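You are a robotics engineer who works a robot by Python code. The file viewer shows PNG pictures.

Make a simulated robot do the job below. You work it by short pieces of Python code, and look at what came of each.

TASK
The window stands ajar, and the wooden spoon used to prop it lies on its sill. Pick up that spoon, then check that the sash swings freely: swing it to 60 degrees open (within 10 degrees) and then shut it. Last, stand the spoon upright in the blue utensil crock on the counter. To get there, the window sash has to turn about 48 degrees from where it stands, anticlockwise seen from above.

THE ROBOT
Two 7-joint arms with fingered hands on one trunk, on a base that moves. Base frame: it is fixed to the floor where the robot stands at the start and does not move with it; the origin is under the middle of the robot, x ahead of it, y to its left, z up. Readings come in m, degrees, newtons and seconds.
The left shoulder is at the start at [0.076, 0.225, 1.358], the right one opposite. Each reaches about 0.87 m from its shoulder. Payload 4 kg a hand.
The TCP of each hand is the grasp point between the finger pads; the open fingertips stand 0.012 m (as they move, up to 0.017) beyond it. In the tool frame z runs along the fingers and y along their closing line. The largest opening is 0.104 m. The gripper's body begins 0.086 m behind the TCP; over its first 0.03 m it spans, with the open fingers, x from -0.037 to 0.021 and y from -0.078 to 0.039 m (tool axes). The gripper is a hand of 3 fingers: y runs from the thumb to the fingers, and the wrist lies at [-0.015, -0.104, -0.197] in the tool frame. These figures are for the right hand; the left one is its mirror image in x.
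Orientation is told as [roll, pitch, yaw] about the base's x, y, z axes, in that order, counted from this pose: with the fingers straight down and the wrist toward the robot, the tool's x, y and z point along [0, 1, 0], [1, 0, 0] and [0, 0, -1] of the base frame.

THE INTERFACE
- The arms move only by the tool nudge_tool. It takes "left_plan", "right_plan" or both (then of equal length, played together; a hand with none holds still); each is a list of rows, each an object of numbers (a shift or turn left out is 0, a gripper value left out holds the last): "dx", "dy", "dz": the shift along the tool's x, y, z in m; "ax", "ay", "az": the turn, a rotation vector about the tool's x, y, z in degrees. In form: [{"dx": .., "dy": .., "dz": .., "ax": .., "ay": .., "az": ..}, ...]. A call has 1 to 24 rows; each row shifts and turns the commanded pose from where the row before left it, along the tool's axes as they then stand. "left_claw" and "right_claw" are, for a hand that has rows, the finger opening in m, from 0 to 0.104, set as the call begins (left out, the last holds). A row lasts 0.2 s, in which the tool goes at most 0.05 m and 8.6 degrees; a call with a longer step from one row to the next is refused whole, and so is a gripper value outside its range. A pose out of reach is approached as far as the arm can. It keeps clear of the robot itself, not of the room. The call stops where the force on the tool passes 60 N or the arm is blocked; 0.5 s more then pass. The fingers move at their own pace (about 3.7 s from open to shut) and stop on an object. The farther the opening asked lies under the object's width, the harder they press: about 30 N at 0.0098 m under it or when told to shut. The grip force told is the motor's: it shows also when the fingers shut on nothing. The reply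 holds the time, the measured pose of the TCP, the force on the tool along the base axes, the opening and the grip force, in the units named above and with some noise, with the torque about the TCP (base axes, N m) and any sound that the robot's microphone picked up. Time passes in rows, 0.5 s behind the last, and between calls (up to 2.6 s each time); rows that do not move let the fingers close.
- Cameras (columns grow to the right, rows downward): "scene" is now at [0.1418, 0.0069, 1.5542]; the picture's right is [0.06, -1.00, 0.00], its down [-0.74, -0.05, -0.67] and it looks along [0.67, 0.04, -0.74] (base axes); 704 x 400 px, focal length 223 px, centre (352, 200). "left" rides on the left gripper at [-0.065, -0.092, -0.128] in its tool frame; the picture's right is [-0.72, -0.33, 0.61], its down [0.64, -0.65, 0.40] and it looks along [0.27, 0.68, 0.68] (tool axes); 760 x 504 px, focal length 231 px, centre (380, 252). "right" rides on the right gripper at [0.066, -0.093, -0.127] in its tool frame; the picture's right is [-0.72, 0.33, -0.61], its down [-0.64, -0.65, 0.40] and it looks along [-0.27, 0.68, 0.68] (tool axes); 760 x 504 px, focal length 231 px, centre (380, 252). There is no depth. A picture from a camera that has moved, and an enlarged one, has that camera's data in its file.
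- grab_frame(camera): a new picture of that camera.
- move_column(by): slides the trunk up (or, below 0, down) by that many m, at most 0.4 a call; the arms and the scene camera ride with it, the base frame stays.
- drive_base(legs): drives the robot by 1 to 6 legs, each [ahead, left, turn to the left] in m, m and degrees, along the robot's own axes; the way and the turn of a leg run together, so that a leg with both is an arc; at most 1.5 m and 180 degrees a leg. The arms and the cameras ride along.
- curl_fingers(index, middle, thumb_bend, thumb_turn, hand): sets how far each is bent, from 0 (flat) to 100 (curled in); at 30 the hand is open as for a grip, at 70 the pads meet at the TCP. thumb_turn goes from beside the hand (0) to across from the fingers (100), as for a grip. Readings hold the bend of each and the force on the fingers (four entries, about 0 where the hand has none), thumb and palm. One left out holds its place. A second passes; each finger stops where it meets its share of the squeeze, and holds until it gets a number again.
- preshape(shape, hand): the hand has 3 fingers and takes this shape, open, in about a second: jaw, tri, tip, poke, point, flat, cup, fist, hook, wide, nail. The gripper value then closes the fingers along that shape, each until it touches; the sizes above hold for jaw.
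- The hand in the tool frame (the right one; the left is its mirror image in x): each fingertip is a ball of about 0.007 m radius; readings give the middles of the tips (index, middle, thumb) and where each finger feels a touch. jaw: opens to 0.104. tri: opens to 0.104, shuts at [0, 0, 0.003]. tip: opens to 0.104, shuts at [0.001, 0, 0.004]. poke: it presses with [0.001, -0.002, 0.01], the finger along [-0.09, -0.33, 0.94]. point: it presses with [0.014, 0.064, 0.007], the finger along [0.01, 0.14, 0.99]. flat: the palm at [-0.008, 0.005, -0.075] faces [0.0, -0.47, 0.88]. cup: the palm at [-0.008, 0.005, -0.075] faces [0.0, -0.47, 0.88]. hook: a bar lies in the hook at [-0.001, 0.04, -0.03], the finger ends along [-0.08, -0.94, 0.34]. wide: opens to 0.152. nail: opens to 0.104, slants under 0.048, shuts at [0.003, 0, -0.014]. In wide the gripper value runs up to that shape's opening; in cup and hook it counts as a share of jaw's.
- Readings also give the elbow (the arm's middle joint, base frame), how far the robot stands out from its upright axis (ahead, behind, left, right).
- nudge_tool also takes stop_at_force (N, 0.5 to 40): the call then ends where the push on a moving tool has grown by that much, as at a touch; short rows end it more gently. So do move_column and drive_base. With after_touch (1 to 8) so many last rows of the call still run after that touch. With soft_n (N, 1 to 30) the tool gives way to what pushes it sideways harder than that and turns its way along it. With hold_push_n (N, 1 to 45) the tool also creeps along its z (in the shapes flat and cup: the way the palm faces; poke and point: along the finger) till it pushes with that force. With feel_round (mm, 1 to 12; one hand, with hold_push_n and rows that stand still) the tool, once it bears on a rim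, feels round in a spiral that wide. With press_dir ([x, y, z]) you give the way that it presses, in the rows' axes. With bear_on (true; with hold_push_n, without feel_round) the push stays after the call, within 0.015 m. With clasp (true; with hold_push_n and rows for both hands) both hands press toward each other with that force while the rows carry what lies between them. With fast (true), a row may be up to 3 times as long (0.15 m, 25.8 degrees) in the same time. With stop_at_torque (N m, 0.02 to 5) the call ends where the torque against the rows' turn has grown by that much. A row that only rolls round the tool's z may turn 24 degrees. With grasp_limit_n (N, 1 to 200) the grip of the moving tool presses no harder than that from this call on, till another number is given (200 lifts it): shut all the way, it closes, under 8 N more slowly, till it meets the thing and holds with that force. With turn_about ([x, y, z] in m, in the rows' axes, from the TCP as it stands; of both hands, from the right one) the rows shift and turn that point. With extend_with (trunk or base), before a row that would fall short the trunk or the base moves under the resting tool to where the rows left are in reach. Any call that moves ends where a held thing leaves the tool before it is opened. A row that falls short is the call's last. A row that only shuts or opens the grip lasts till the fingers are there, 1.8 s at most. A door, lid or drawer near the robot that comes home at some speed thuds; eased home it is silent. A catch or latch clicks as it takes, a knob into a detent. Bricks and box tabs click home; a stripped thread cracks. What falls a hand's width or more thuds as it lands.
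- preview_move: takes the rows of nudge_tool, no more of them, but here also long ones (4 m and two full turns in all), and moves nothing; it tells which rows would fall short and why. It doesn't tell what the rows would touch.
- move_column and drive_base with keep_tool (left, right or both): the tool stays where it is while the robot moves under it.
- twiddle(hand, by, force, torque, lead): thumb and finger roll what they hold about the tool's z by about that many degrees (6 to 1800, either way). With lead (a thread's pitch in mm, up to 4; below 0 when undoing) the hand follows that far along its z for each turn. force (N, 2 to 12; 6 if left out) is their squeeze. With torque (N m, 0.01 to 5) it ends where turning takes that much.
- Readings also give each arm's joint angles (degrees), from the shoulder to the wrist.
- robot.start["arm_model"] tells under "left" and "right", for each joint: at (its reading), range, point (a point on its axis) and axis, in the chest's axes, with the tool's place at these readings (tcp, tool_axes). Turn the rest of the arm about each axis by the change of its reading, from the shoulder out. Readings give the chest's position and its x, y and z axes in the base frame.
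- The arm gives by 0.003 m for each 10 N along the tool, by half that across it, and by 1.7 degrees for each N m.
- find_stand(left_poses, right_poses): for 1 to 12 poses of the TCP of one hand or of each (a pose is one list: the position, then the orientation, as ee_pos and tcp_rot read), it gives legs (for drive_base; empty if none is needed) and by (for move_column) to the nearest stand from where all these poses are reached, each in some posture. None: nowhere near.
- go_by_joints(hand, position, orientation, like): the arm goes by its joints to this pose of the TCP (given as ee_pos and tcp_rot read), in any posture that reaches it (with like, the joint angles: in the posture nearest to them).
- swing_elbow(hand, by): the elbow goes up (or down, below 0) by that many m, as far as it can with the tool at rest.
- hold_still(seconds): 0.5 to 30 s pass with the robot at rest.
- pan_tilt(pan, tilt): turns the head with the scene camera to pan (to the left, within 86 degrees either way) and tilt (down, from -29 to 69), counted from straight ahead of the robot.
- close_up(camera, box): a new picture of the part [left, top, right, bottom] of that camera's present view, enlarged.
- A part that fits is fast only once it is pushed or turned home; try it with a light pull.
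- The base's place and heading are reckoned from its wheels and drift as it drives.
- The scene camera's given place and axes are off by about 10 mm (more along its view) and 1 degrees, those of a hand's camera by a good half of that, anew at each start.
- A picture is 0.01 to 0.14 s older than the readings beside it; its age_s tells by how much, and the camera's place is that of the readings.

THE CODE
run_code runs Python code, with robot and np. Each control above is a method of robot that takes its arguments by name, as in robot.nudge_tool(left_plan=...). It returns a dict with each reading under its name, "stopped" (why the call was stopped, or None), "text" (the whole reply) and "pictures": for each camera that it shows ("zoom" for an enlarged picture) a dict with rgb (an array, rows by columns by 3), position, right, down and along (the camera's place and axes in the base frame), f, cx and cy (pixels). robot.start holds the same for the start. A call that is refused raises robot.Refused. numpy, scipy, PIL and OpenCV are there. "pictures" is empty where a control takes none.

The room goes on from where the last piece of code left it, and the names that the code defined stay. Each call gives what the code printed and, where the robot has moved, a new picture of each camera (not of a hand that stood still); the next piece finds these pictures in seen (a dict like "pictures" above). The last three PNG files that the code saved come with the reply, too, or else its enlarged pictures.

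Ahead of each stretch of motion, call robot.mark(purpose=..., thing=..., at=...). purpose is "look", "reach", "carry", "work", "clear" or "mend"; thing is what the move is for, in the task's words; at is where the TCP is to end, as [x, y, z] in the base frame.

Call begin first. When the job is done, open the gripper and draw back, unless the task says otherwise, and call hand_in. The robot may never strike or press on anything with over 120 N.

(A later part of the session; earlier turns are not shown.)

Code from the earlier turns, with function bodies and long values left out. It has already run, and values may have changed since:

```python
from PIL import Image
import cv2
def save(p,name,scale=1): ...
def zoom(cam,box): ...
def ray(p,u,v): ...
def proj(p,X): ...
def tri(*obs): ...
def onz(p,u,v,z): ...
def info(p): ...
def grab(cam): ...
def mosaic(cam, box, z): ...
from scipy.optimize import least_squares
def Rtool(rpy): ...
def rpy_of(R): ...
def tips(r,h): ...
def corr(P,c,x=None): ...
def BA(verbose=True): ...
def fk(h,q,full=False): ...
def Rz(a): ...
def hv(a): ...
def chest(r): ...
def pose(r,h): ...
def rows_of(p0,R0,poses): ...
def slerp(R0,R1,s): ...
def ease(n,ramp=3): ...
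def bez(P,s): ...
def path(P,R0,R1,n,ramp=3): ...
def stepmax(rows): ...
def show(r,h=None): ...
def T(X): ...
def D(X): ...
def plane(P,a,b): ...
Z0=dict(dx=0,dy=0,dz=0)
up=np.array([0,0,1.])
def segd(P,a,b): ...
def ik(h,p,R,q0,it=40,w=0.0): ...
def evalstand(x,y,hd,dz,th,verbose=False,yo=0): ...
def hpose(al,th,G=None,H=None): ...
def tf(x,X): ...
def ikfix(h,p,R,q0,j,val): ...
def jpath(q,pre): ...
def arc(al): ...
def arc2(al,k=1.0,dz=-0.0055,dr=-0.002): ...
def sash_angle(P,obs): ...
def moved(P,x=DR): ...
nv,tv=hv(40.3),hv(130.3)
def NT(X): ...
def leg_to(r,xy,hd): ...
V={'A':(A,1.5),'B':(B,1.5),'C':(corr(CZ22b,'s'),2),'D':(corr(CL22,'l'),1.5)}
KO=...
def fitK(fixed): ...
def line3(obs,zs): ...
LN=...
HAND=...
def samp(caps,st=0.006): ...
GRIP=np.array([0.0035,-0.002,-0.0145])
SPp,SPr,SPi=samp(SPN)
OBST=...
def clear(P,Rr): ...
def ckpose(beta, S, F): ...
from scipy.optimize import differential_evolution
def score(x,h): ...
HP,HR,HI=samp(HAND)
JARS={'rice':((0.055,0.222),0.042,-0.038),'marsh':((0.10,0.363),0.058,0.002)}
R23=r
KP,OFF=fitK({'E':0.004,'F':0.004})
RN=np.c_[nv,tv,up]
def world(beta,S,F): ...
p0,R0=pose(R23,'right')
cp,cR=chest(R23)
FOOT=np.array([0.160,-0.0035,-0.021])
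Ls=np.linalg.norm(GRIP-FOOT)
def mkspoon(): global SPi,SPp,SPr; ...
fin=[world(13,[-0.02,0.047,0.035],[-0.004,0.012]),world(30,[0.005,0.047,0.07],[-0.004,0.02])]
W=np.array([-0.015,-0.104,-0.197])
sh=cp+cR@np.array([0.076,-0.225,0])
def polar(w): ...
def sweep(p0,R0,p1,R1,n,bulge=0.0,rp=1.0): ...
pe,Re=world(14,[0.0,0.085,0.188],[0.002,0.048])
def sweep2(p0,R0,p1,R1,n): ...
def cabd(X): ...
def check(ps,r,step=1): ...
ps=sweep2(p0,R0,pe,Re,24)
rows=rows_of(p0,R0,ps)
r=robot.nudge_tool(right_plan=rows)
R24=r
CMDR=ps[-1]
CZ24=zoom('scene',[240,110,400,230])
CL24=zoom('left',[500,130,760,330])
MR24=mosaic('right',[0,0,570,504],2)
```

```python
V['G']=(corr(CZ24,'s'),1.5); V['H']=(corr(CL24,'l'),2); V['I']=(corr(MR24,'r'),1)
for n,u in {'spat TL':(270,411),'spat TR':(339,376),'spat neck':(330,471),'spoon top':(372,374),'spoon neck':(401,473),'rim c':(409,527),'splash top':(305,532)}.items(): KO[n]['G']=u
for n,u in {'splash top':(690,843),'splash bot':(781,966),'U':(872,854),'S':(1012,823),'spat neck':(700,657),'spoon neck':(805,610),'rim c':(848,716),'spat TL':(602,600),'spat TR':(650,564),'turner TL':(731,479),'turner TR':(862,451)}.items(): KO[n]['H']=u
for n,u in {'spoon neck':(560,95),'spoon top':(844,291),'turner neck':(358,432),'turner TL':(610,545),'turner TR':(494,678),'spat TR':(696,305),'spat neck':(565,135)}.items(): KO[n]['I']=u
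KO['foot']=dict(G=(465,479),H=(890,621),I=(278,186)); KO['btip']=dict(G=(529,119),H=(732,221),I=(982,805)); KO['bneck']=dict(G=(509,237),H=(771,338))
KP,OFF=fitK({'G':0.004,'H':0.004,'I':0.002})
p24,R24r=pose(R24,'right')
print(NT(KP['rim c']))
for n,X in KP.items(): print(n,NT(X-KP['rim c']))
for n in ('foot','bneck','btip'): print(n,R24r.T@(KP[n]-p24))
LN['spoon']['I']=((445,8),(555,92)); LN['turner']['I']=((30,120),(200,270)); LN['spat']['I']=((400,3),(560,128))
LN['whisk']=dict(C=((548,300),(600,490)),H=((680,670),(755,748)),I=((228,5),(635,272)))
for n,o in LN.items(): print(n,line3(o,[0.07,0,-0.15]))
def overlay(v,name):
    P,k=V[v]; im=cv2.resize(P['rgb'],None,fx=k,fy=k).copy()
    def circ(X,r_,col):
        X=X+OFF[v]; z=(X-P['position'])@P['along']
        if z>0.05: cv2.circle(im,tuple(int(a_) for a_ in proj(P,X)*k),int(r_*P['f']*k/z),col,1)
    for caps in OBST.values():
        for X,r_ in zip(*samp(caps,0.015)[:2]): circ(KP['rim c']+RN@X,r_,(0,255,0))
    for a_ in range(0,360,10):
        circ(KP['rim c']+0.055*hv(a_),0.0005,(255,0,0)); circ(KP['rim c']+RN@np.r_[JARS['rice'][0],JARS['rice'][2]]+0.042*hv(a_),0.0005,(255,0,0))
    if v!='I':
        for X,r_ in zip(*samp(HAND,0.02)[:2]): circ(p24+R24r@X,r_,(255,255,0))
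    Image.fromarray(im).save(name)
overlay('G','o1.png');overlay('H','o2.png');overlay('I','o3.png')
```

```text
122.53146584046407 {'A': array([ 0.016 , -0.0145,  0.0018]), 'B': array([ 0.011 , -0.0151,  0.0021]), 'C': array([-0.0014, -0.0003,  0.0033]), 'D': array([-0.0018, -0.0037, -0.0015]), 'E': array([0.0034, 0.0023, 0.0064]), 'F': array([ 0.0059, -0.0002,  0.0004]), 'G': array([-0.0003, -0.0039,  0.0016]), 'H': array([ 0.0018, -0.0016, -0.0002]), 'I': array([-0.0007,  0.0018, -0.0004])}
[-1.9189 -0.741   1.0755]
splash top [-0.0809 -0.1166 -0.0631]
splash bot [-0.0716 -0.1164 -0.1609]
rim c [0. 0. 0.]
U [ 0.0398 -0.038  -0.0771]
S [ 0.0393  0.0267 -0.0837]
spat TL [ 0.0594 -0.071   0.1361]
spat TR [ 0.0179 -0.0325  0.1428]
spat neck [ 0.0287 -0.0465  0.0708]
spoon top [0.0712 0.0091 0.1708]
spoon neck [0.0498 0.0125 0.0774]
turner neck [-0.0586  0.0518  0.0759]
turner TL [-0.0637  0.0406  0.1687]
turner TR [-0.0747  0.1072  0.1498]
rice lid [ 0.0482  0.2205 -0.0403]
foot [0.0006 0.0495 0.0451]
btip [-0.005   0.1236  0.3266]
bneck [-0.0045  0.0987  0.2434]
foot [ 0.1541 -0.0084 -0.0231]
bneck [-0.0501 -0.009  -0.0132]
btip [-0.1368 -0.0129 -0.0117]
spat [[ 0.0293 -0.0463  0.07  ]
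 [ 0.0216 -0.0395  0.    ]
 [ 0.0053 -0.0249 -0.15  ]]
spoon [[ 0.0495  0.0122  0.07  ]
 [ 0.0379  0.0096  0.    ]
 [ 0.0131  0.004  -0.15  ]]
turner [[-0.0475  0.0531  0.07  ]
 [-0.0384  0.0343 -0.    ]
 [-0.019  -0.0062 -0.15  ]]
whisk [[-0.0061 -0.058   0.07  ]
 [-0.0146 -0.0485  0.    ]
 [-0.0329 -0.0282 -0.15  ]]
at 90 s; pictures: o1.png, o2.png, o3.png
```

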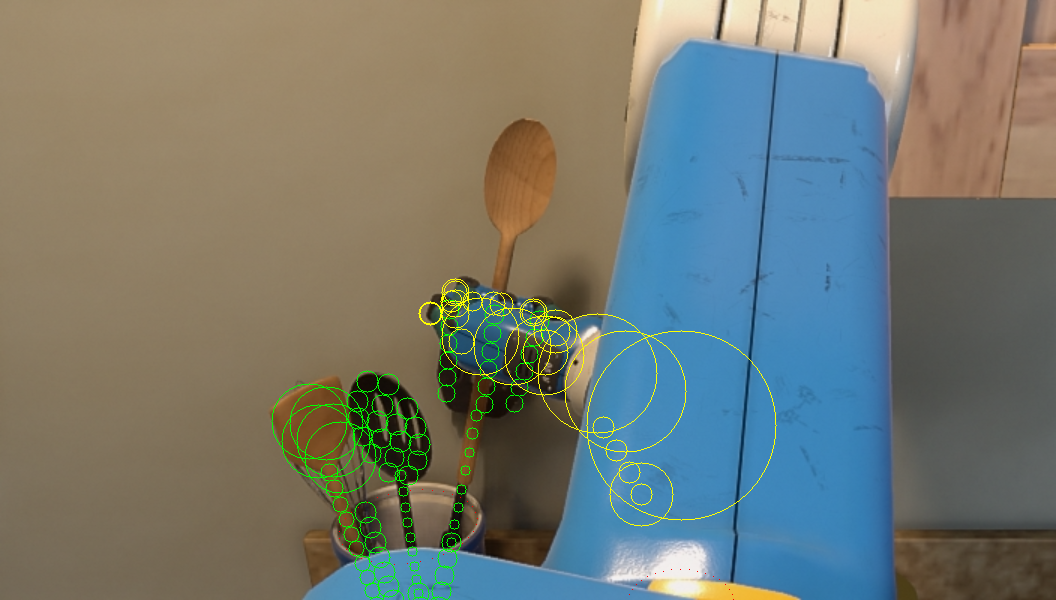

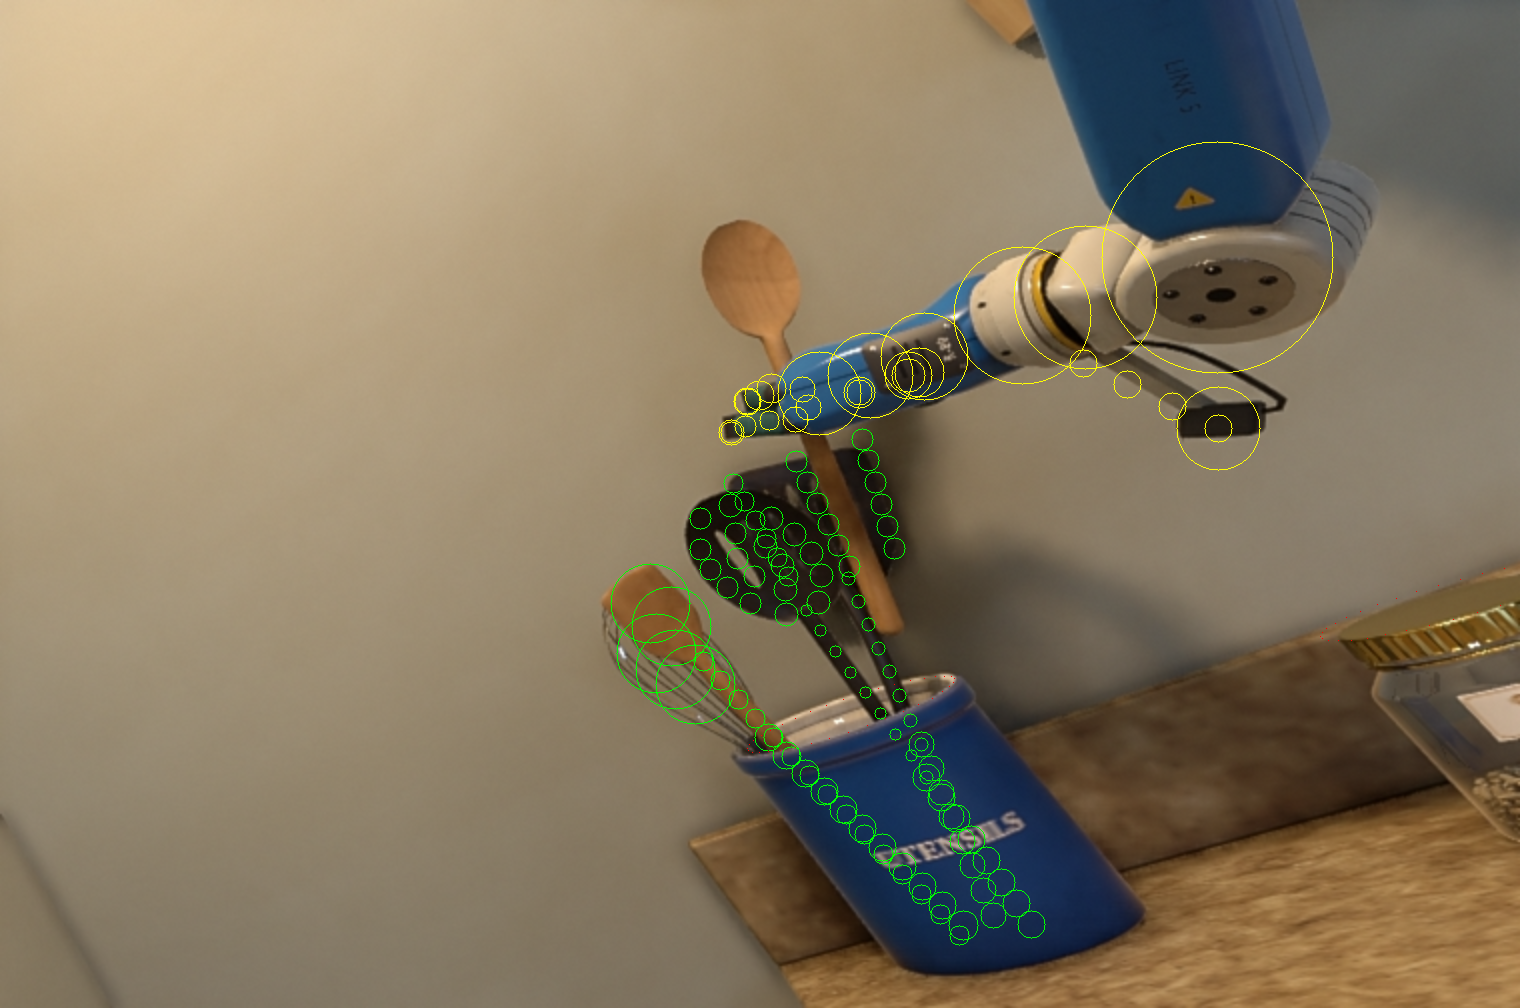

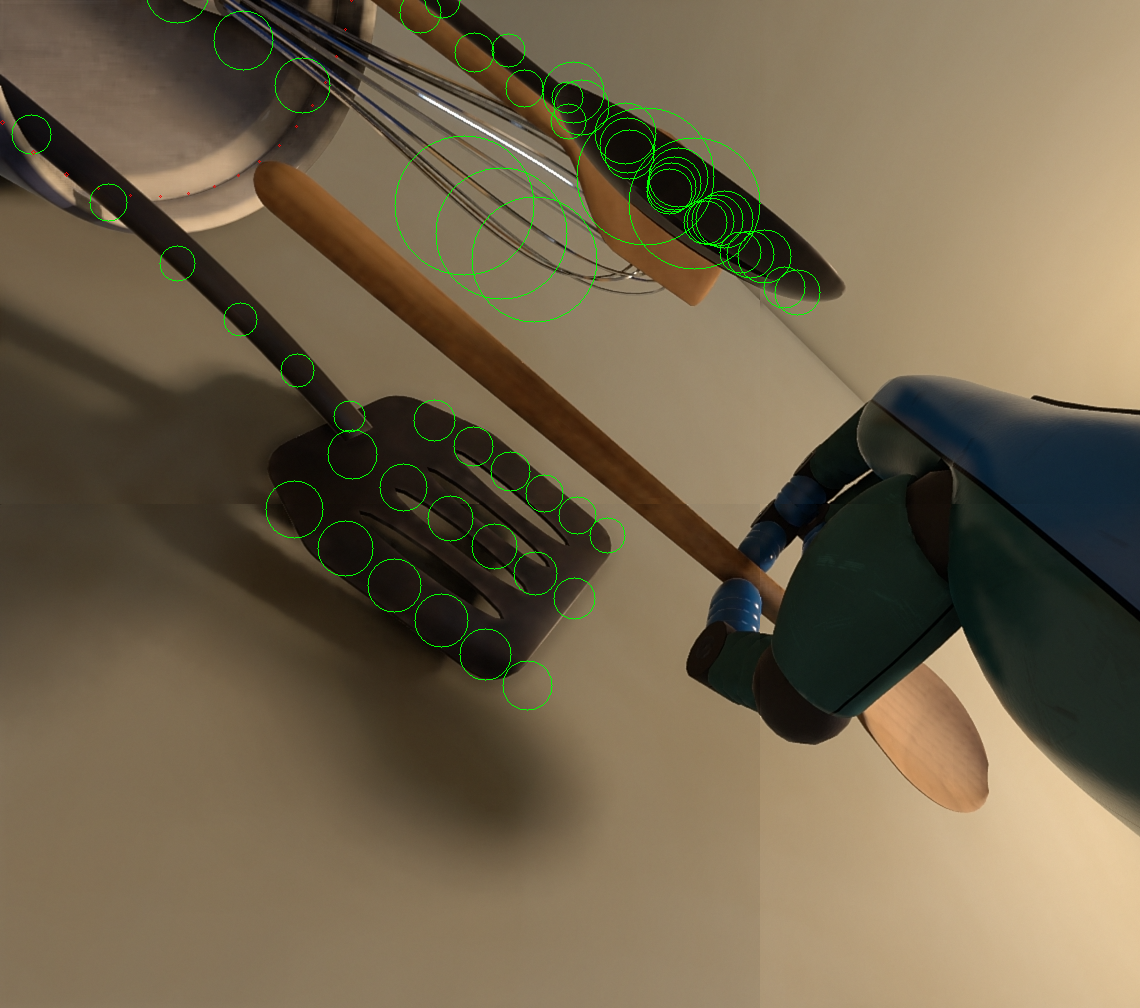

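```python
rimpts={'I':[(170,231),(250,211),(325,146),(373,40),(40,198),(100,222)],'G':[(332,533),(486,520),(415,483),(450,487),(372,494)],'C':[(546,482),(824,480),(690,416),(780,434)],'H':[(735,757),(962,678),(930,675),(800,712)]}
def rres(x):
    out=[]; C_=KP['rim c']+RN@x[:3]
    for v,l in rimpts.items():
        P,k=V[v]; cur=np.array([proj(P,C_+OFF[v]+x[3]*hv(a_))*k for a_ in np.arange(0,360,1.)])
        for u in l:
            i=np.argmin(np.linalg.norm(cur-u,axis=1)); t_=cur[(i+1)%360]-cur[i-1]; t_/=np.linalg.norm(t_); d=np.array(u)-cur[i]
            out.append((t_[0]*d[1]-t_[1]*d[0])/(3 if v=='I' else 2))
    return np.array(out)
s=least_squares(rres,[0,0,0,0.06],x_scale=0.01); print(s.x,np.round(s.fun,1)); RC=s.x
FOOT=np.array([0.156,-0.0075,-0.0225]); sa=(GRIP-FOOT)/np.linalg.norm(GRIP-FOOT); Ls=np.linalg.norm(GRIP-FOOT); mkspoon()
JARS['rice']=((0.049,0.2205),0.042,-0.040)
OBST['slot']=[((0.013,0.004,-0.15),(0.031,0.008,-0.045),.009),((0.031,0.008,-0.045),(0.0505,0.0125,0.078),.0045)]+[((0.052+0.17*(z-0.08)-0.3*w_,0.012-0.04*(z-0.08)-w_,z),(0.052+0.17*(z-0.08)+0.3*w_,0.012-0.04*(z-0.08)+w_,z),.008) for z,w_ in((0.08,.008),(0.095,.018),(0.11,.022),(0.125,.022),(0.14,.019),(0.158,.008))]
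OBST['whisk']=[((-0.033,-0.028,-0.15),(-0.015,-0.048,0),.01),((-0.008,-0.056,0.05),(-0.005,-0.06,0.08),.03)]
_clear=clear
def clear(P,Rr):
    out=_clear(P,Rr)
    dr=np.abs(np.linalg.norm(P[:,:2]-RC[:2],axis=1)-(RC[3]-0.0035))-0.0045
    out['crock']=(np.hypot(np.maximum(dr,0),np.maximum(P[:,2]-RC[2],0))-Rr).min(); return out
BEST={}
for h in (0.16,0.14,0.12,0.10,0.085,0.07,0.055,0.04,0.03):
    def f(x):
        a_,b_=score(x,h); lean=np.degrees(np.arcsin(np.linalg.norm(x[1:3]-x[3:5])/Ls))
        vals=np.r_[list(a_.values()),np.array(list(b_.values()))+0.005]
        return 0.002*np.log(np.exp(-vals/0.002).sum())+0.002*max(0,lean-17)+1e-5*(x[0]-14)**2
    s=differential_evolution(f,[(5,22),(-0.03,0.02),(0.03,0.09),(-0.02,0.02),(-0.01,0.045)],seed=1,maxiter=50,popsize=10,tol=1e-4,polish=False)
    BEST[h]=s.x; a_,b_=score(s.x,h); print(h,s.x,{k:round(float(v),3) for k,v in a_.items() if v<0.04},{k:round(float(v),3) for k,v in b_.items() if v<0.03})
```

```text
[-0.003  -0.0023  0.0018  0.0623] [ 0.8  2.5  2.7  2.   0.3 -0.4 -2.   1.4 -0.5 -1.  -1.6 -1.1  0.1 -1.5
 -3.3  0.7  1.  -1.8 -0.9]
0.16 [21.2207 -0.0096  0.0696  0.0003  0.0261] {'slot': 0.027, 'turner': 0.029} {'crock': 0.022}
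0.14 [21.9954 -0.0124  0.0684 -0.0002  0.0254] {'slot': 0.022, 'turner': 0.025} {'slot': 0.03, 'turner': 0.027, 'crock': 0.017}
0.12 [21.9955 -0.0161  0.0666 -0.0016  0.0244] {'slot': 0.018, 'turner': 0.022, 'rice': 0.028} {'slot': 0.026, 'turner': 0.019, 'crock': 0.013}
0.1 [21.9991 -0.0208  0.0614  0.0036  0.024 ] {'slot': 0.014, 'turner': 0.017, 'rice': 0.017} {'slot': 0.016, 'turner': 0.015, 'crock': 0.009}
0.085 [21.0699 -0.0201  0.0575  0.0118  0.0262] {'slot': 0.011, 'turner': 0.019, 'rice': 0.012} {'slot': 0.01, 'turner': 0.008, 'crock': 0.006}
0.07 [13.1742 -0.0086  0.0622  0.0081  0.0208] {'slot': 0.007, 'turner': 0.031, 'rice': 0.009} {'slot': 0.007, 'turner': 0.021, 'crock': 0.003}
0.055 [13.5066 -0.0067  0.0573 -0.0031  0.0128] {'slot': 0.009, 'turner': 0.03, 'rice': 0.012, 'crock': 0.038} {'slot': 0.012, 'turner': 0.008, 'crock': 0.005}
0.04 [13.5467 -0.0164  0.0503 -0.002   0.008 ] {'slot': 0.009, 'turner': 0.018, 'whisk': 0.039, 'rice': 0.012, 'crock': 0.024} {'slot': 0.007, 'turner': 0.007, 'spat': 0.026, 'crock': 0.005}
0.03 [13.0867 -0.021   0.0467 -0.0019  0.0063] {'slot': 0.009, 'turner': 0.012, 'whisk': 0.034, 'rice': 0.012, 'crock': 0.015} {'slot': 0.005, 'turner': 0.006, 'spat': 0.023, 'crock': 0.004}
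at 90 s; pictures: none, as the robot has not moved
```

```python
from scipy.interpolate import PchipInterpolator
KN=np.array([[0.03,13.5,-0.019,0.048,-0.002,0.006],[0.04,13.5,-0.016,0.051,-0.002,0.008],[0.055,13.5,-0.013,0.0555,-0.001,0.012],[0.07,14,-0.013,0.060,0.003,0.017],[0.085,15,-0.016,0.062,0.004,0.021],[0.10,16,-0.017,0.065,0.003,0.023],[0.12,16,-0.014,0.069,0.001,0.025],[0.16,15,-0.008,0.076,0.0,0.032]])
PI=PchipInterpolator(KN[:,0],KN[:,1:])
def ath(h):
    x=PI(h); return world(x[0],[x[1],x[2],h],x[3:5])
for h in (0.16,0.14,0.12,0.1,0.09,0.08,0.07,0.06,0.05,0.04,0.03):
    a_,b_=score(PI(h),h); print(h,{k:round(float(v),3) for k,v in a_.items() if v<0.03},{k:round(float(v),3) for k,v in b_.items() if v<0.02})
rn=robot.grab_frame(camera='scene'); print({k:v for k,v in rn.items() if k in('time_s','right_ee_pos','right_tcp_rot')})
pc,Rc=CMDR
p1,R1_=ath(0.16)
ps=[(pc+(p1-pc)*s_,slerp(Rc,R1_,s_)) for s_ in (0.12,0.35,0.67,1)]+[ath(h) for h in (0.149,0.138,0.127,0.117,0.108,0.102,0.10)]
rows=rows_of(pc,Rc,ps); print(stepmax(rows)); pv=robot.preview_move(right_plan=rows)['text']; print(pv)
if pv.startswith('every'):
    robot.mark(purpose="carry", thing="wooden spoon", at=[float(v) for v in ath(0.04)[0]])
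    r=robot.nudge_tool(right_plan=rows,stop_at_force=2.5); R25=r; show(r,'right'); CMDR=ps[-1]; print(ps[-1][0],rpy_of(ps[-1][1]))
    CZ25=zoom('scene',[250,140,367.3,226.7]); save(CZ25,'cz22.png',1.5)
    CL25=zoom('left',[560,170,760,330]); save(CL25,'cl22.png',2)
    MR25=mosaic('right',[0,0,570,504],2); save(MR25,'mr24.png')
```

```text
0.16 {'slot': 0.027} {'crock': 0.017}
0.14 {'slot': 0.02} {'crock': 0.015}
0.12 {'slot': 0.013, 'turner': 0.028} {'crock': 0.012}
0.1 {'slot': 0.009, 'turner': 0.025, 'rice': 0.019} {'slot': 0.016, 'turner': 0.02, 'crock': 0.009}
0.09 {'slot': 0.007, 'turner': 0.026, 'rice': 0.012} {'slot': 0.014, 'turner': 0.016, 'crock': 0.008}
0.08 {'slot': 0.007, 'turner': 0.025, 'rice': 0.007} {'slot': 0.012, 'turner': 0.018, 'crock': 0.006}
0.07 {'slot': 0.007, 'turner': 0.026, 'rice': 0.006} {'slot': 0.01, 'turner': 0.016, 'crock': 0.006}
0.06 {'slot': 0.005, 'turner': 0.025, 'rice': 0.009} {'slot': 0.01, 'turner': 0.012, 'crock': 0.006}
0.05 {'slot': 0.009, 'turner': 0.022, 'rice': 0.011} {'slot': 0.009, 'turner': 0.009, 'crock': 0.006}
0.04 {'slot': 0.01, 'turner': 0.019, 'rice': 0.012, 'crock': 0.024} {'slot': 0.007, 'turner': 0.007, 'crock': 0.005}
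0.03 {'slot': 0.009, 'turner': 0.014, 'rice': 0.012, 'crock': 0.015} {'slot': 0.006, 'turner': 0.006, 'crock': 0.004}
{}
(np.float64(0.01148224082028095), np.float64(1.720294877860226))
every row is in reach
right fingertips at the last pose, as now bent (base frame): [[-1.03, -1.774, 1.181], [-1.017, -1.728, 1.19], [-1.046, -1.762, 1.175]]
stopped: None t 94.3
  right_ee_pos [-1.0454, -1.7807, 1.1823]
  right_tcp_rot [-90.2, -19.5, -33.5]
  right_ft_force [0.7, 0.8, -0.7]
  right_moment [0.0, -0.01, 0.02]
  right_width 0.0056
  right_grasp_force 8.6
  right_shape nail
  right_bend [75.0, 100.0, 50.0, 100.0]
  right_finger forces [8.5, 0.1, 0.0, 0.0, 8.5, 0.0]
  right_fingertips [[0.0046, 0.0081, -0.0145], [-0.0095, -0.0036, -0.059], [0.0033, -0.0123, -0.0148]]
  right_touch [[0.0024, 0.0031, -0.0133], None, [0.0035, -0.0078, -0.0148]]
  right_joint angles [14.1, 105.3, -100.0, 73.1, -55.0, -79.8, 129.7]
  right_elbow [-0.8777, -1.4221, 1.4166]
  right joints allow a turn about the tool's z of [70.0, -80.0]
  trunk travel left (down, up) [-0.775, 0.165]
  robot x, y, heading [-0.4852, -1.0395, -54.3]
  stands out [0.506, 0.348, 0.608, 0.893]
  chest position [-0.4855, -1.0432, 1.3597]
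  chest axes [[0.5883, -0.8086, -0.0013], [0.8086, 0.5883, 0.0012], [-0.0002, -0.0018, 1.0]]
  head pan, tilt [-85.9, 30.0]
[-1.0467 -1.7802  1.1795] [-90.1336 -19.5627 -33.695 ]
at 94 s; pictures: scene, right, cz22.png, cl22.png, mr24.png
```

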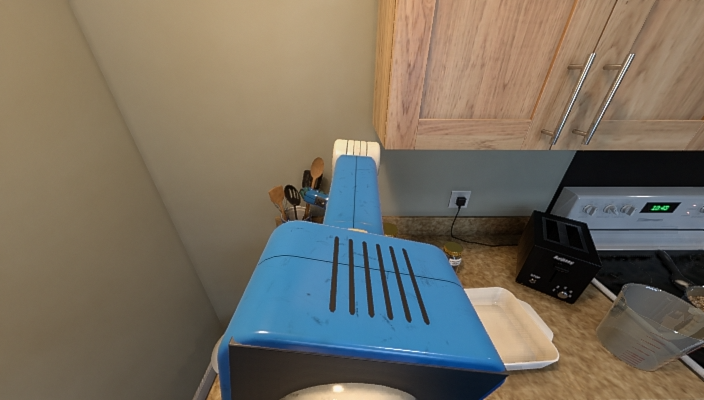

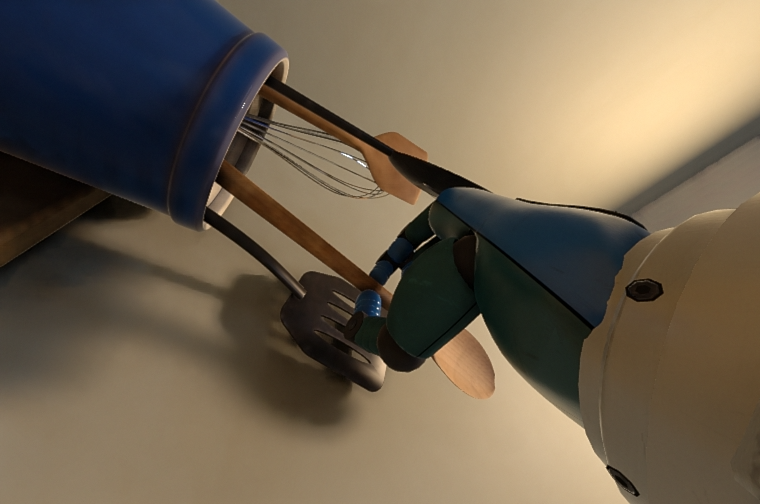

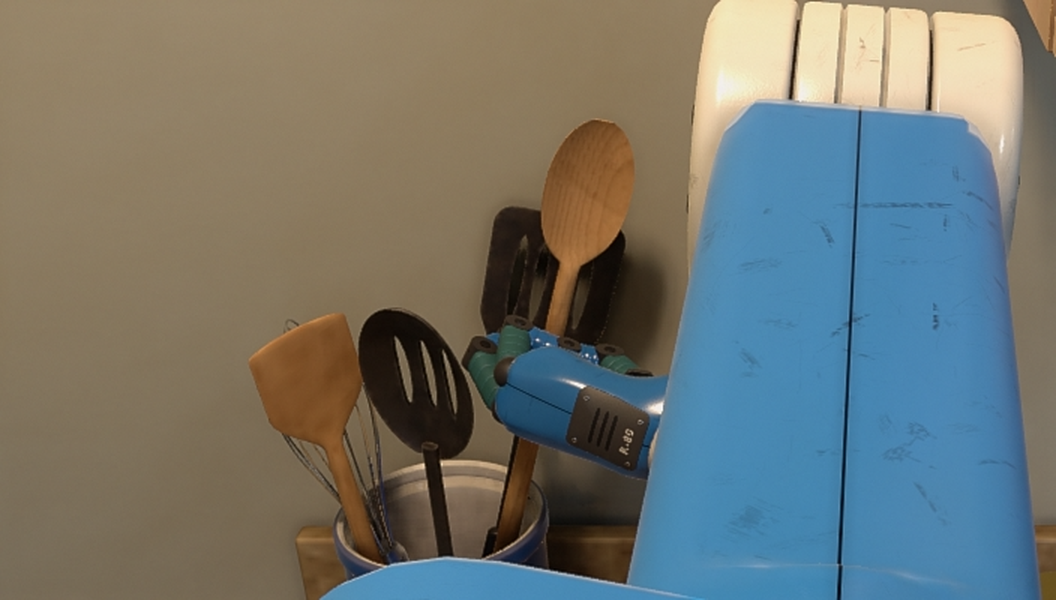

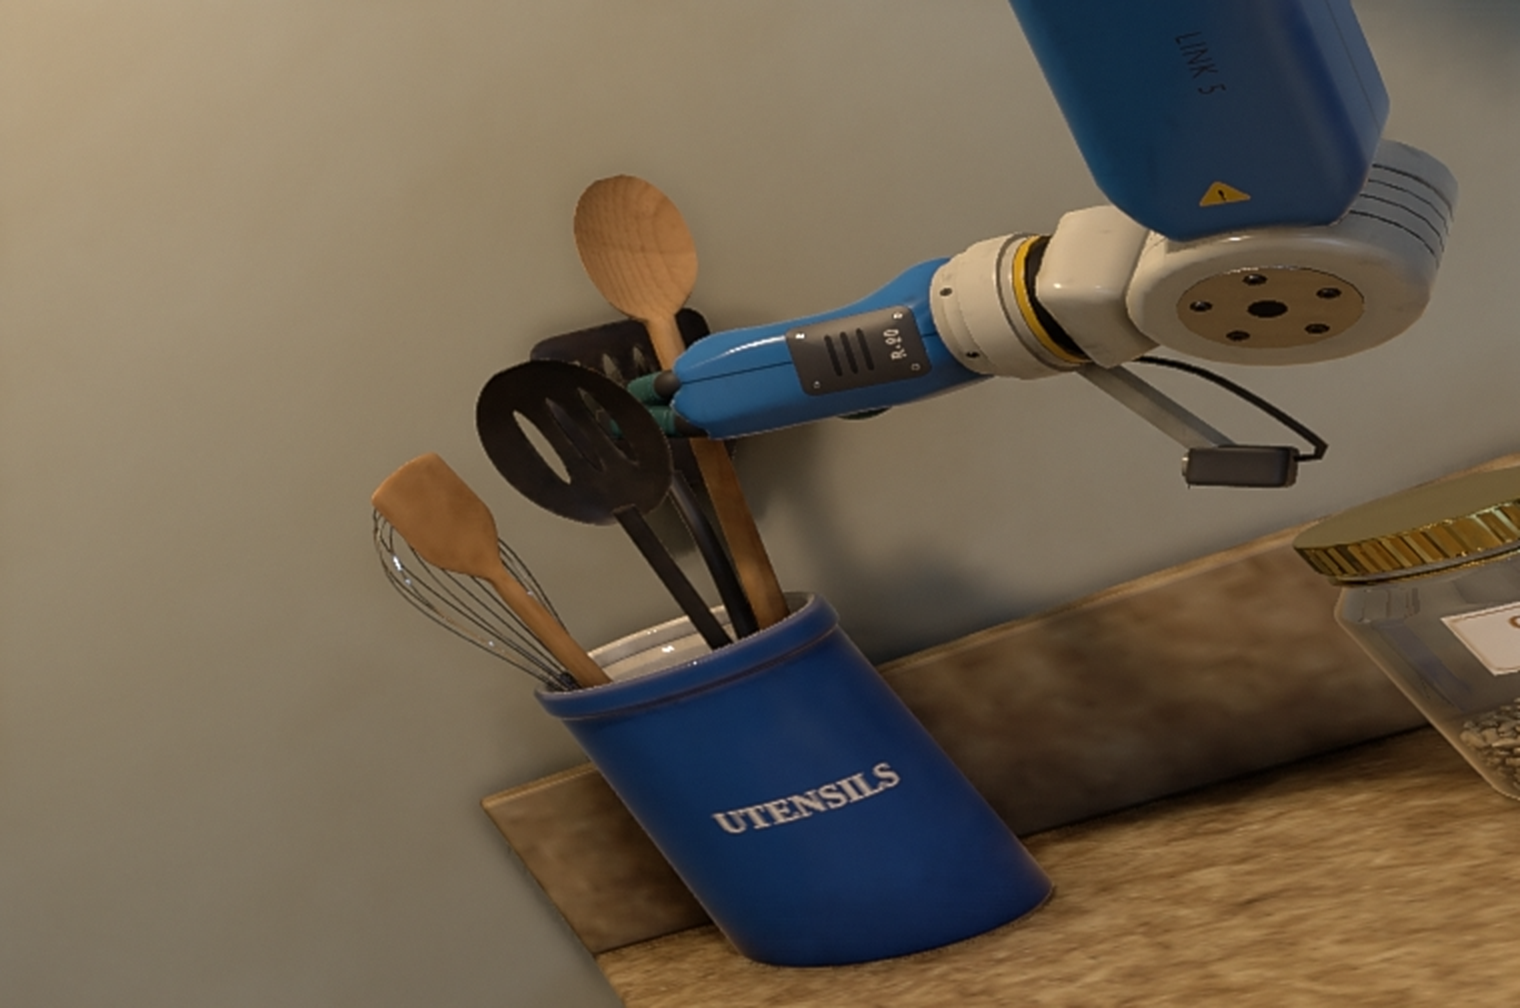

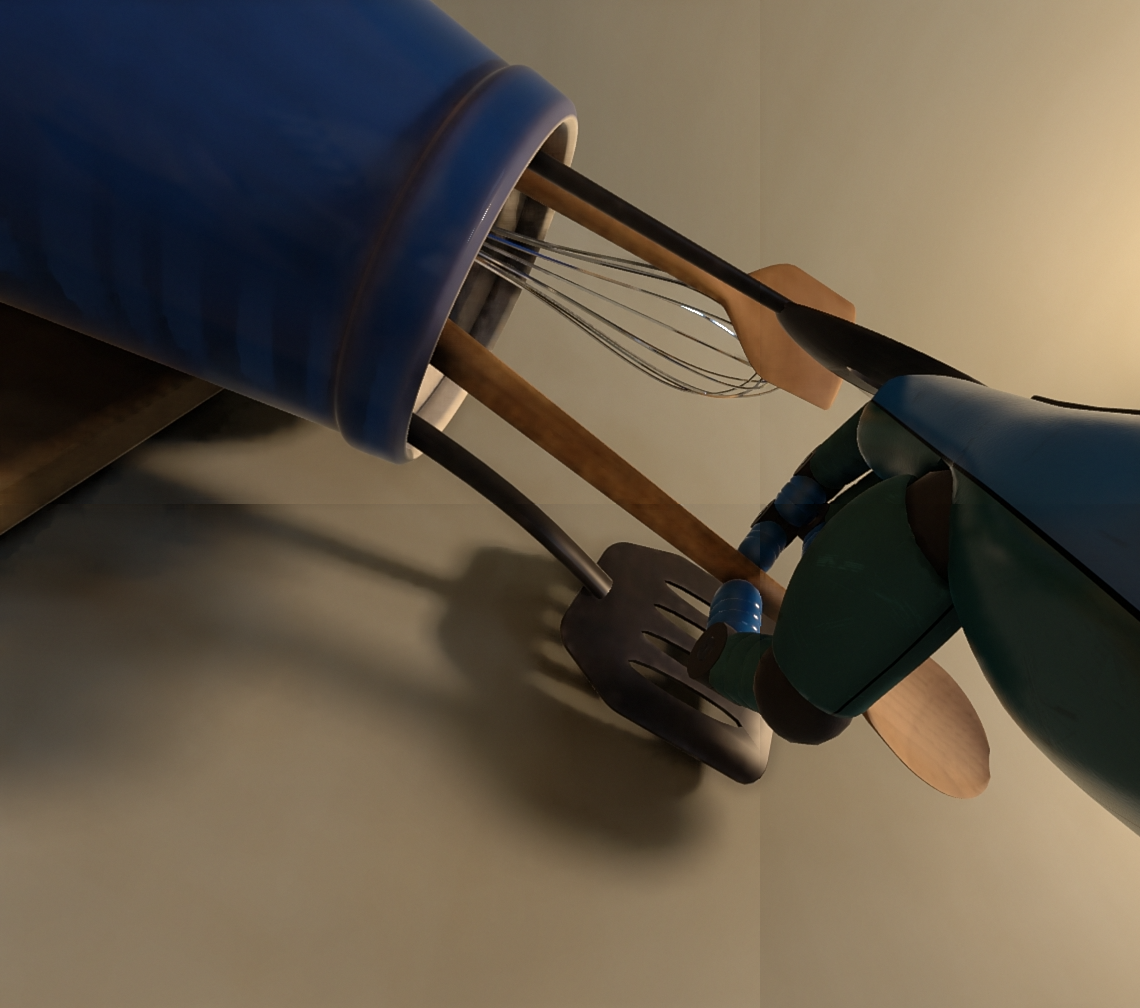

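```python
HAND+= [((0.077,-0.12,-0.154),(0.083,-0.135,-0.169),.006)]
HP,HR,HI=samp(HAND)
KN[:,1]=[12.5,12.5,12.5,13,14,16,16,15]; KN[:,3]+=[0.001,0.001,0.0015,0.001,0.001,0,0,0]
PI=PchipInterpolator(KN[:,0],KN[:,1:])
ok=True
for h in (0.1,0.09,0.08,0.07,0.06,0.05,0.04,0.035):
    a_,b_=score(PI(h),h); print(h,{k:round(float(v),3) for k,v in a_.items() if v<0.03},{k:round(float(v),3) for k,v in b_.items() if v<0.02}); ok&=min(a_.values())>0.004
pc,Rc=CMDR
ps=[ath(h) for h in np.r_[np.arange(0.096,0.039,-0.0047),0.037,0.035]]
rows=rows_of(pc,Rc,ps); pv=robot.preview_move(right_plan=rows)['text']; print(pv,ok)
if ok and pv.startswith('every'):
    r=robot.nudge_tool(right_plan=rows,stop_at_force=2.5); R26=r; show(r,'right'); PS26=ps; CMDR=ps[-1]; print(ps[-1][0],rpy_of(ps[-1][1]))
    CZ26=zoom('scene',[250,150,367.3,226.7]); save(CZ26,'cz22.png',1.5)
    CL26=zoom('left',[560,185,760,330]); save(CL26,'cl22.png',2)
    MR26=mosaic('right',[0,0,570,504],2); save(MR26,'mr24.png')
```

```text
0.1 {'slot': 0.009, 'turner': 0.025, 'rice': 0.019} {'slot': 0.016, 'turner': 0.02, 'crock': 0.009}
0.09 {'slot': 0.007, 'turner': 0.026, 'rice': 0.013} {'slot': 0.014, 'turner': 0.016, 'crock': 0.007}
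0.08 {'slot': 0.006, 'turner': 0.026, 'rice': 0.01} {'slot': 0.012, 'turner': 0.018, 'crock': 0.006}
0.07 {'slot': 0.006, 'turner': 0.027, 'rice': 0.009} {'slot': 0.01, 'turner': 0.016, 'crock': 0.005}
0.06 {'slot': 0.006, 'turner': 0.025, 'rice': 0.011} {'slot': 0.01, 'turner': 0.012, 'crock': 0.005}
0.05 {'slot': 0.009, 'turner': 0.023, 'rice': 0.013} {'slot': 0.009, 'turner': 0.009, 'crock': 0.005}
0.04 {'slot': 0.01, 'turner': 0.019, 'rice': 0.014, 'crock': 0.025} {'slot': 0.007, 'turner': 0.007, 'crock': 0.004}
0.035 {'slot': 0.01, 'turner': 0.017, 'rice': 0.014, 'crock': 0.02} {'slot': 0.006, 'turner': 0.006, 'crock': 0.004}
every row is in reach
right fingertips at the last pose, as now bent (base frame): [[-1.021, -1.786, 1.116], [-1.005, -1.741, 1.124], [-1.037, -1.773, 1.11]] True
stopped: None t 97.7
  right_ee_pos [-1.0369, -1.7914, 1.1161]
  right_tcp_rot [-91.2, -19.3, -36.8]
  right_ft_force [0.0, -0.6, -1.2]
  right_moment [0.01, -0.02, -0.04]
  right_width 0.0055
  right_grasp_force 8.9
  right_shape nail
  right_bend [75.0, 100.0, 50.0, 100.0]
  right_finger forces [8.2, 0.1, 0.1, 0.1, 8.5, 0.0]
  right_fingertips [[0.0046, 0.0081, -0.0145], [-0.0095, -0.0036, -0.059], [0.0033, -0.0123, -0.0148]]
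  right_touch [[0.0032, 0.0033, -0.0144], None, [0.0028, -0.0086, -0.0153]]
  right_joint angles [13.4, 94.6, -98.3, 65.7, -49.8, -79.8, 124.1]
  right_elbow [-0.8721, -1.4365, 1.3574]
  right joints allow a turn about the tool's z of [80.0, -80.0]
  trunk travel left (down, up) [-0.775, 0.165]
  robot x, y, heading [-0.4852, -1.0395, -54.3]
  stands out [0.506, 0.348, 0.608, 0.89]
  chest position [-0.4855, -1.0431, 1.3597]
  chest axes [[0.5884, -0.8086, -0.0013], [0.8086, 0.5884, 0.0011], [-0.0002, -0.0017, 1.0]]
  head pan, tilt [-85.9, 30.0]
[-1.0383 -1.791   1.1147] [-90.9145 -19.5292 -37.1654]
at 98 s; pictures: scene, right, cz22.png, cl22.png, mr24.png
```

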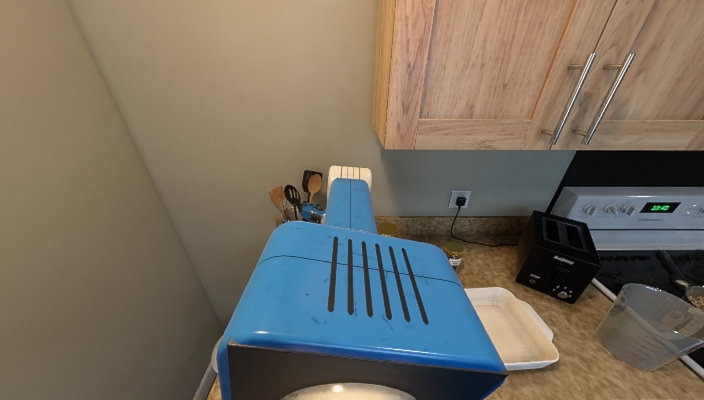

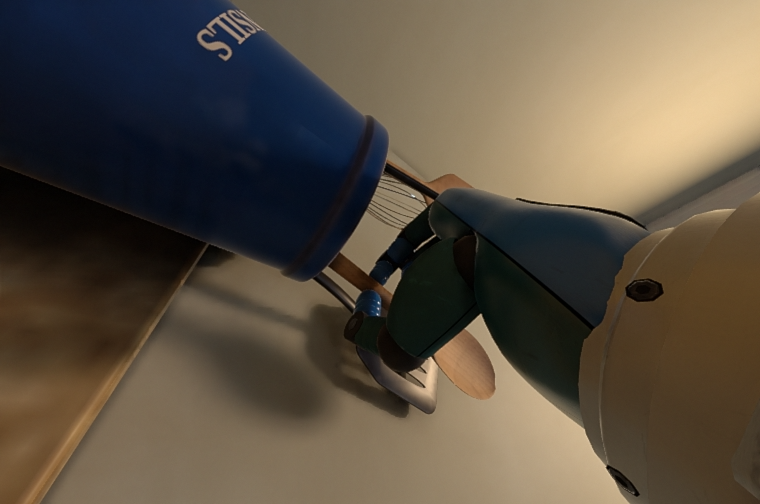

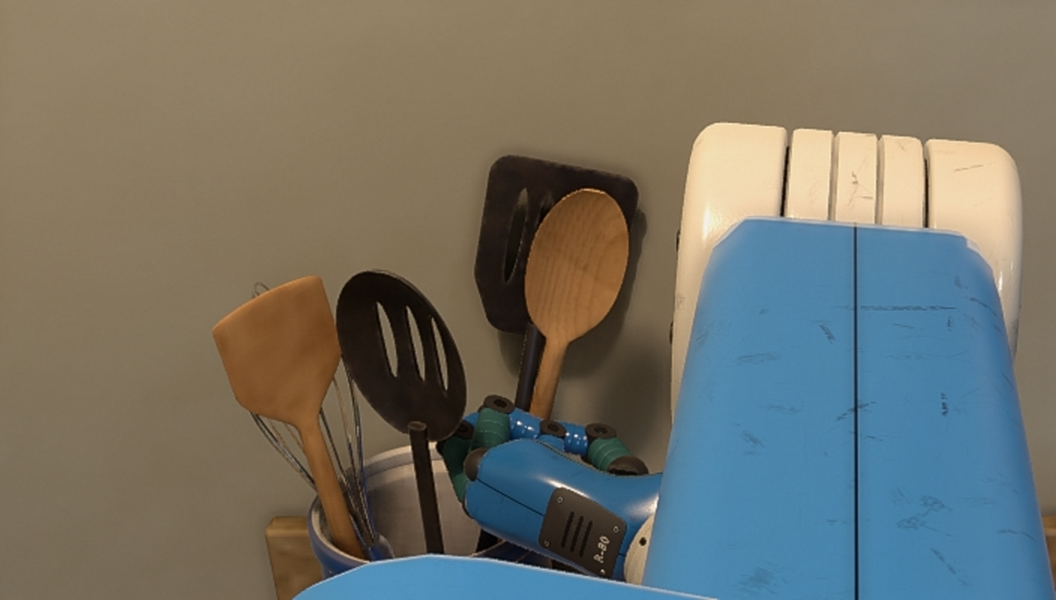

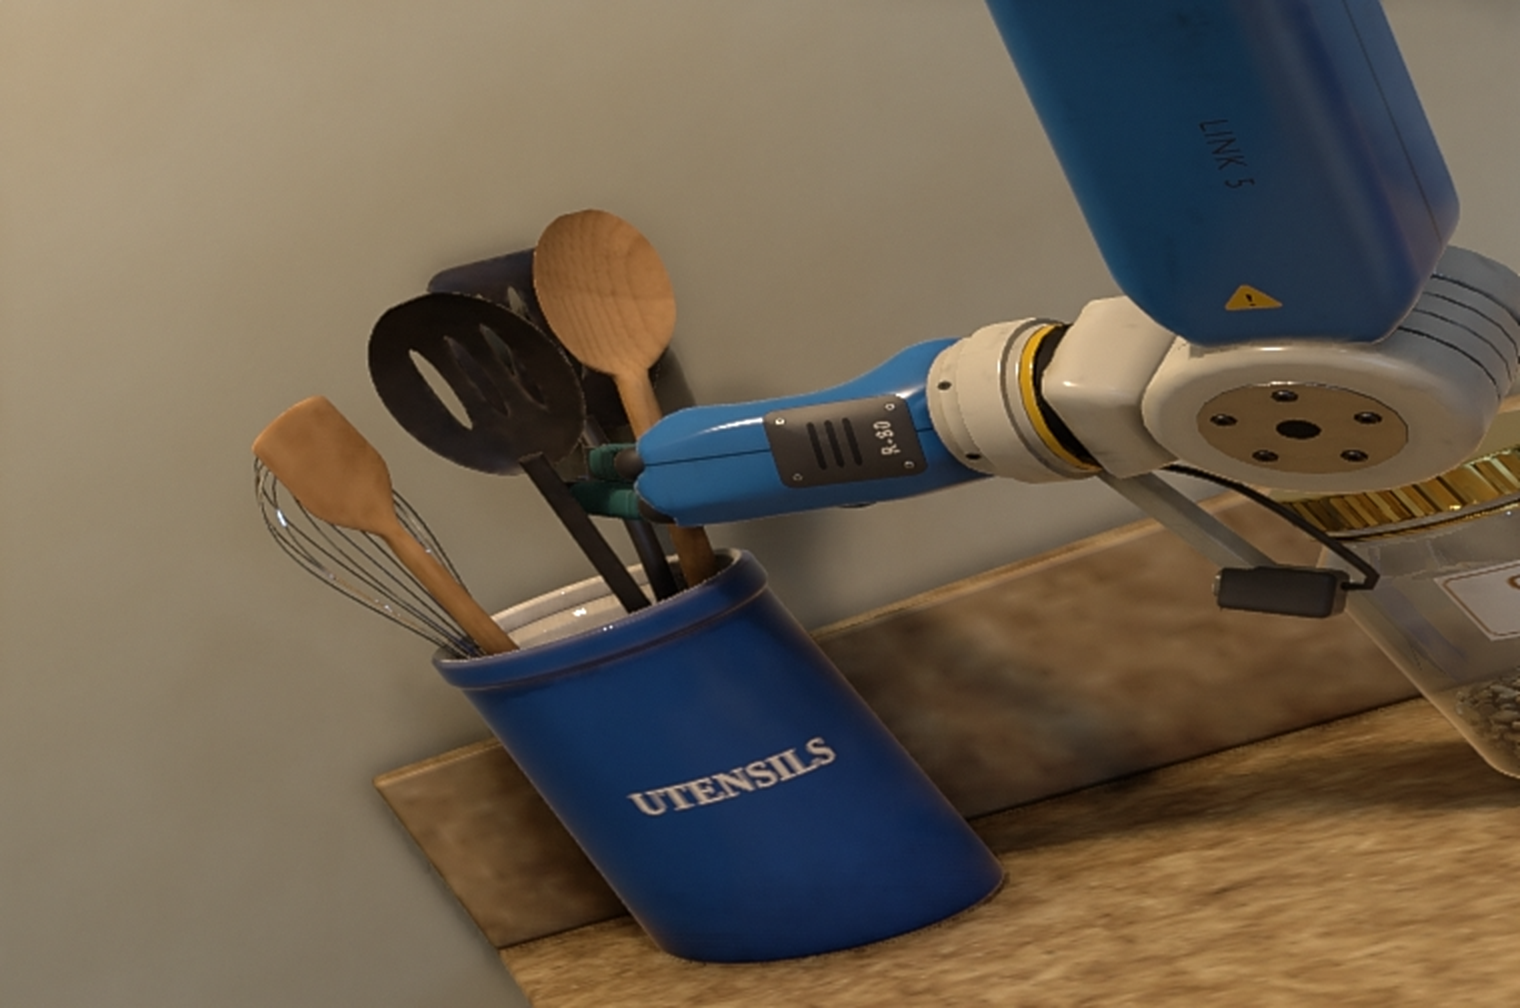

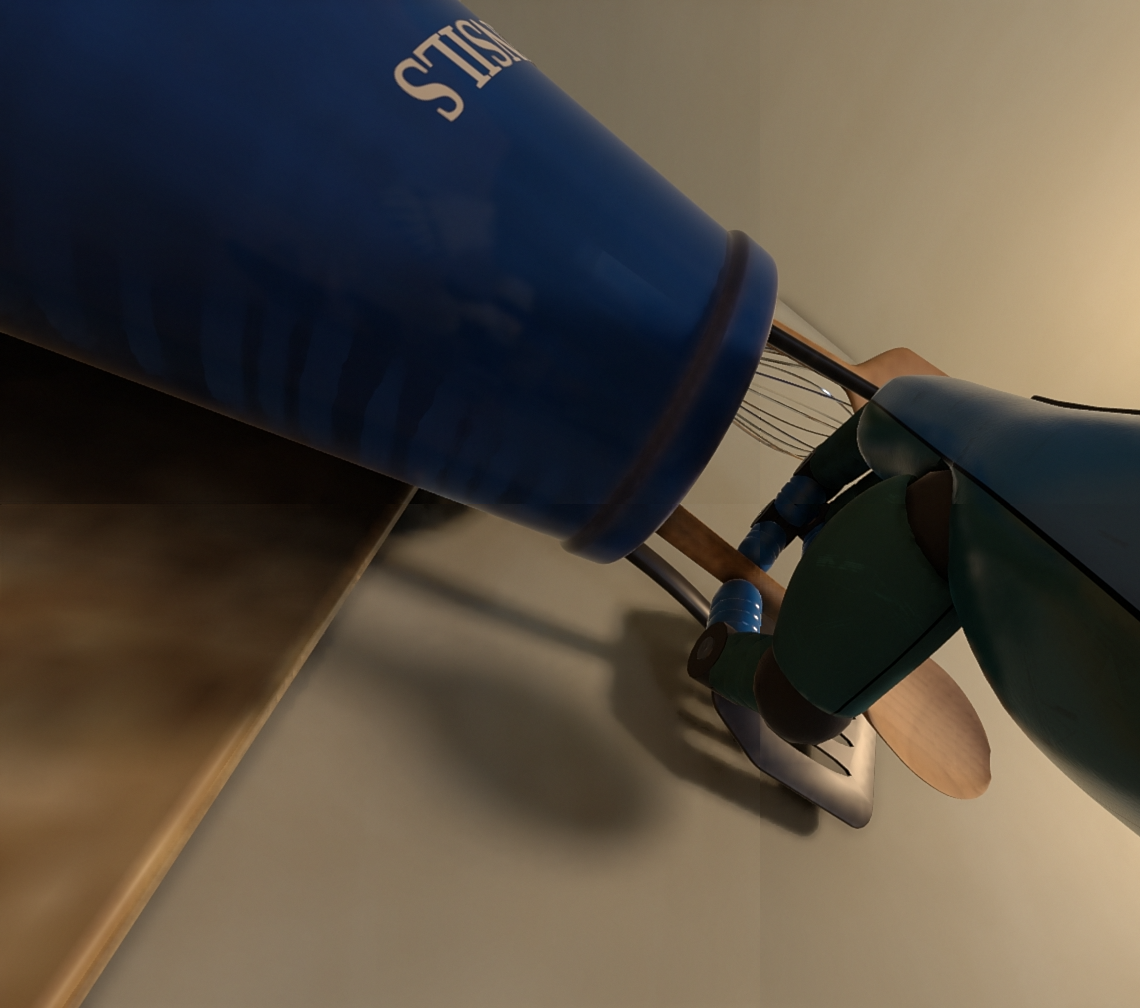

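```python
HO=list(HAND)
HO[0]=((0.003,0.015,-0.014),(0.003,0.032,-0.019),.0075); HO[1]=((0.003,0.032,-0.019),(0.003,0.047,-0.038),.008); HO[2]=((0.003,0.047,-0.038),(0.008,0.02,-0.072),.009)
HO[5]=((0.002,-0.018,-0.015),(0.001,-0.04,-0.022),.009); HO[6]=((0.001,-0.04,-0.022),(0,-0.049,-0.055),.011)
HPo,HRo,_=samp(HO)
pm,Rm=pose(R26,'right')
def clr(p,R):
    pk,Rk=RN.T@(p-KP['rim c']),RN.T@R; return {k:round(float(v),3) for k,v in clear(pk+HPo@Rk.T,HRo).items() if v<0.025}
print(clr(pm,Rm))
for ang in (35,45,55):
    print(ang)
    for d_ in (0.01,0.02,0.03,0.045,0.06,0.08,0.1):
        print('  ',d_,clr(pm+RN@(d_*hv(ang)),Rm))
robot.mark(purpose="clear", thing="wooden spoon", at=[float(v) for v in pm+0.2*nv+0.03*tv+0.06*up])
r=robot.nudge_tool(right_plan=[Z0],right_claw=0.017); R27=r; show(r,'right')
CZ26=zoom('scene',[250,150,367.3,226.7]); save(CZ26,'cz22.png',1.5)
CL26=zoom('left',[560,185,760,330]); save(CL26,'cl22.png',1.5)
Zr4=zoom('right',[280,200,520,380]); save(Zr4,'zr3.png',1.5)
```

```text
{'slot': 0.007, 'turner': 0.019, 'rice': 0.015, 'crock': 0.021}
35
   0.01 {'slot': 0.005, 'rice': 0.015, 'crock': 0.023}
   0.02 {'slot': 0.003, 'rice': 0.017}
   0.03 {'slot': 0.002, 'rice': 0.02}
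   0.045 {'slot': 0.011}
   0.06 {'slot': 0.021}
   0.08 {}
   0.1 {}
45
   0.01 {'slot': 0.006, 'rice': 0.013, 'crock': 0.024}
   0.02 {'slot': 0.006, 'rice': 0.013}
   0.03 {'slot': 0.007, 'rice': 0.015}
   0.045 {'slot': 0.016, 'rice': 0.019}
   0.06 {}
   0.08 {}
   0.1 {}
55
   0.01 {'slot': 0.008, 'rice': 0.012, 'crock': 0.024}
   0.02 {'slot': 0.01, 'rice': 0.01}
   0.03 {'slot': 0.012, 'rice': 0.009}
   0.045 {'slot': 0.021, 'rice': 0.011}
   0.06 {'rice': 0.016}
   0.08 {'marsh': 0.021}
   0.1 {'marsh': 0.017}
stopped: None t 99.0
  right_ee_pos [-1.0369, -1.7919, 1.1184]
  right_tcp_rot [-91.2, -19.3, -36.8]
  right_ft_force [0.0, -0.3, 0.9]
  right_mean force [-0.2, -0.16, -0.17]
  right_moment [0.0, 0.0, 0.02]
  right_width 0.0162
  right_grasp_force 0.0
  right_shape nail
  right_bend [73.0, 96.0, 50.0, 100.0]
  right_finger forces [0.0, 0.1, 0.0, 0.1, 0.0, 0.0]
  right_fingertips [[0.0026, 0.0151, -0.013], [-0.0079, -0.0052, -0.0507], [0.0034, -0.017, -0.0156]]
  right_joint angles [13.4, 94.7, -98.3, 65.7, -49.8, -79.8, 124.1]
  right_elbow [-0.8708, -1.4392, 1.3586]
  right joints allow a turn about the tool's z of [80.0, -80.0]
  trunk travel left (down, up) [-0.775, 0.165]
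  robot x, y, heading [-0.4852, -1.0395, -54.3]
  stands out [0.506, 0.348, 0.608, 0.892]
  chest position [-0.4854, -1.043, 1.3598]
  chest axes [[0.5884, -0.8086, -0.0013], [0.8086, 0.5884, 0.001], [-0.0001, -0.0016, 1.0]]
  head pan, tilt [-85.9, 30.0]
at 99 s; pictures: scene, right, cz22.png, cl22.png, zr3.png
```

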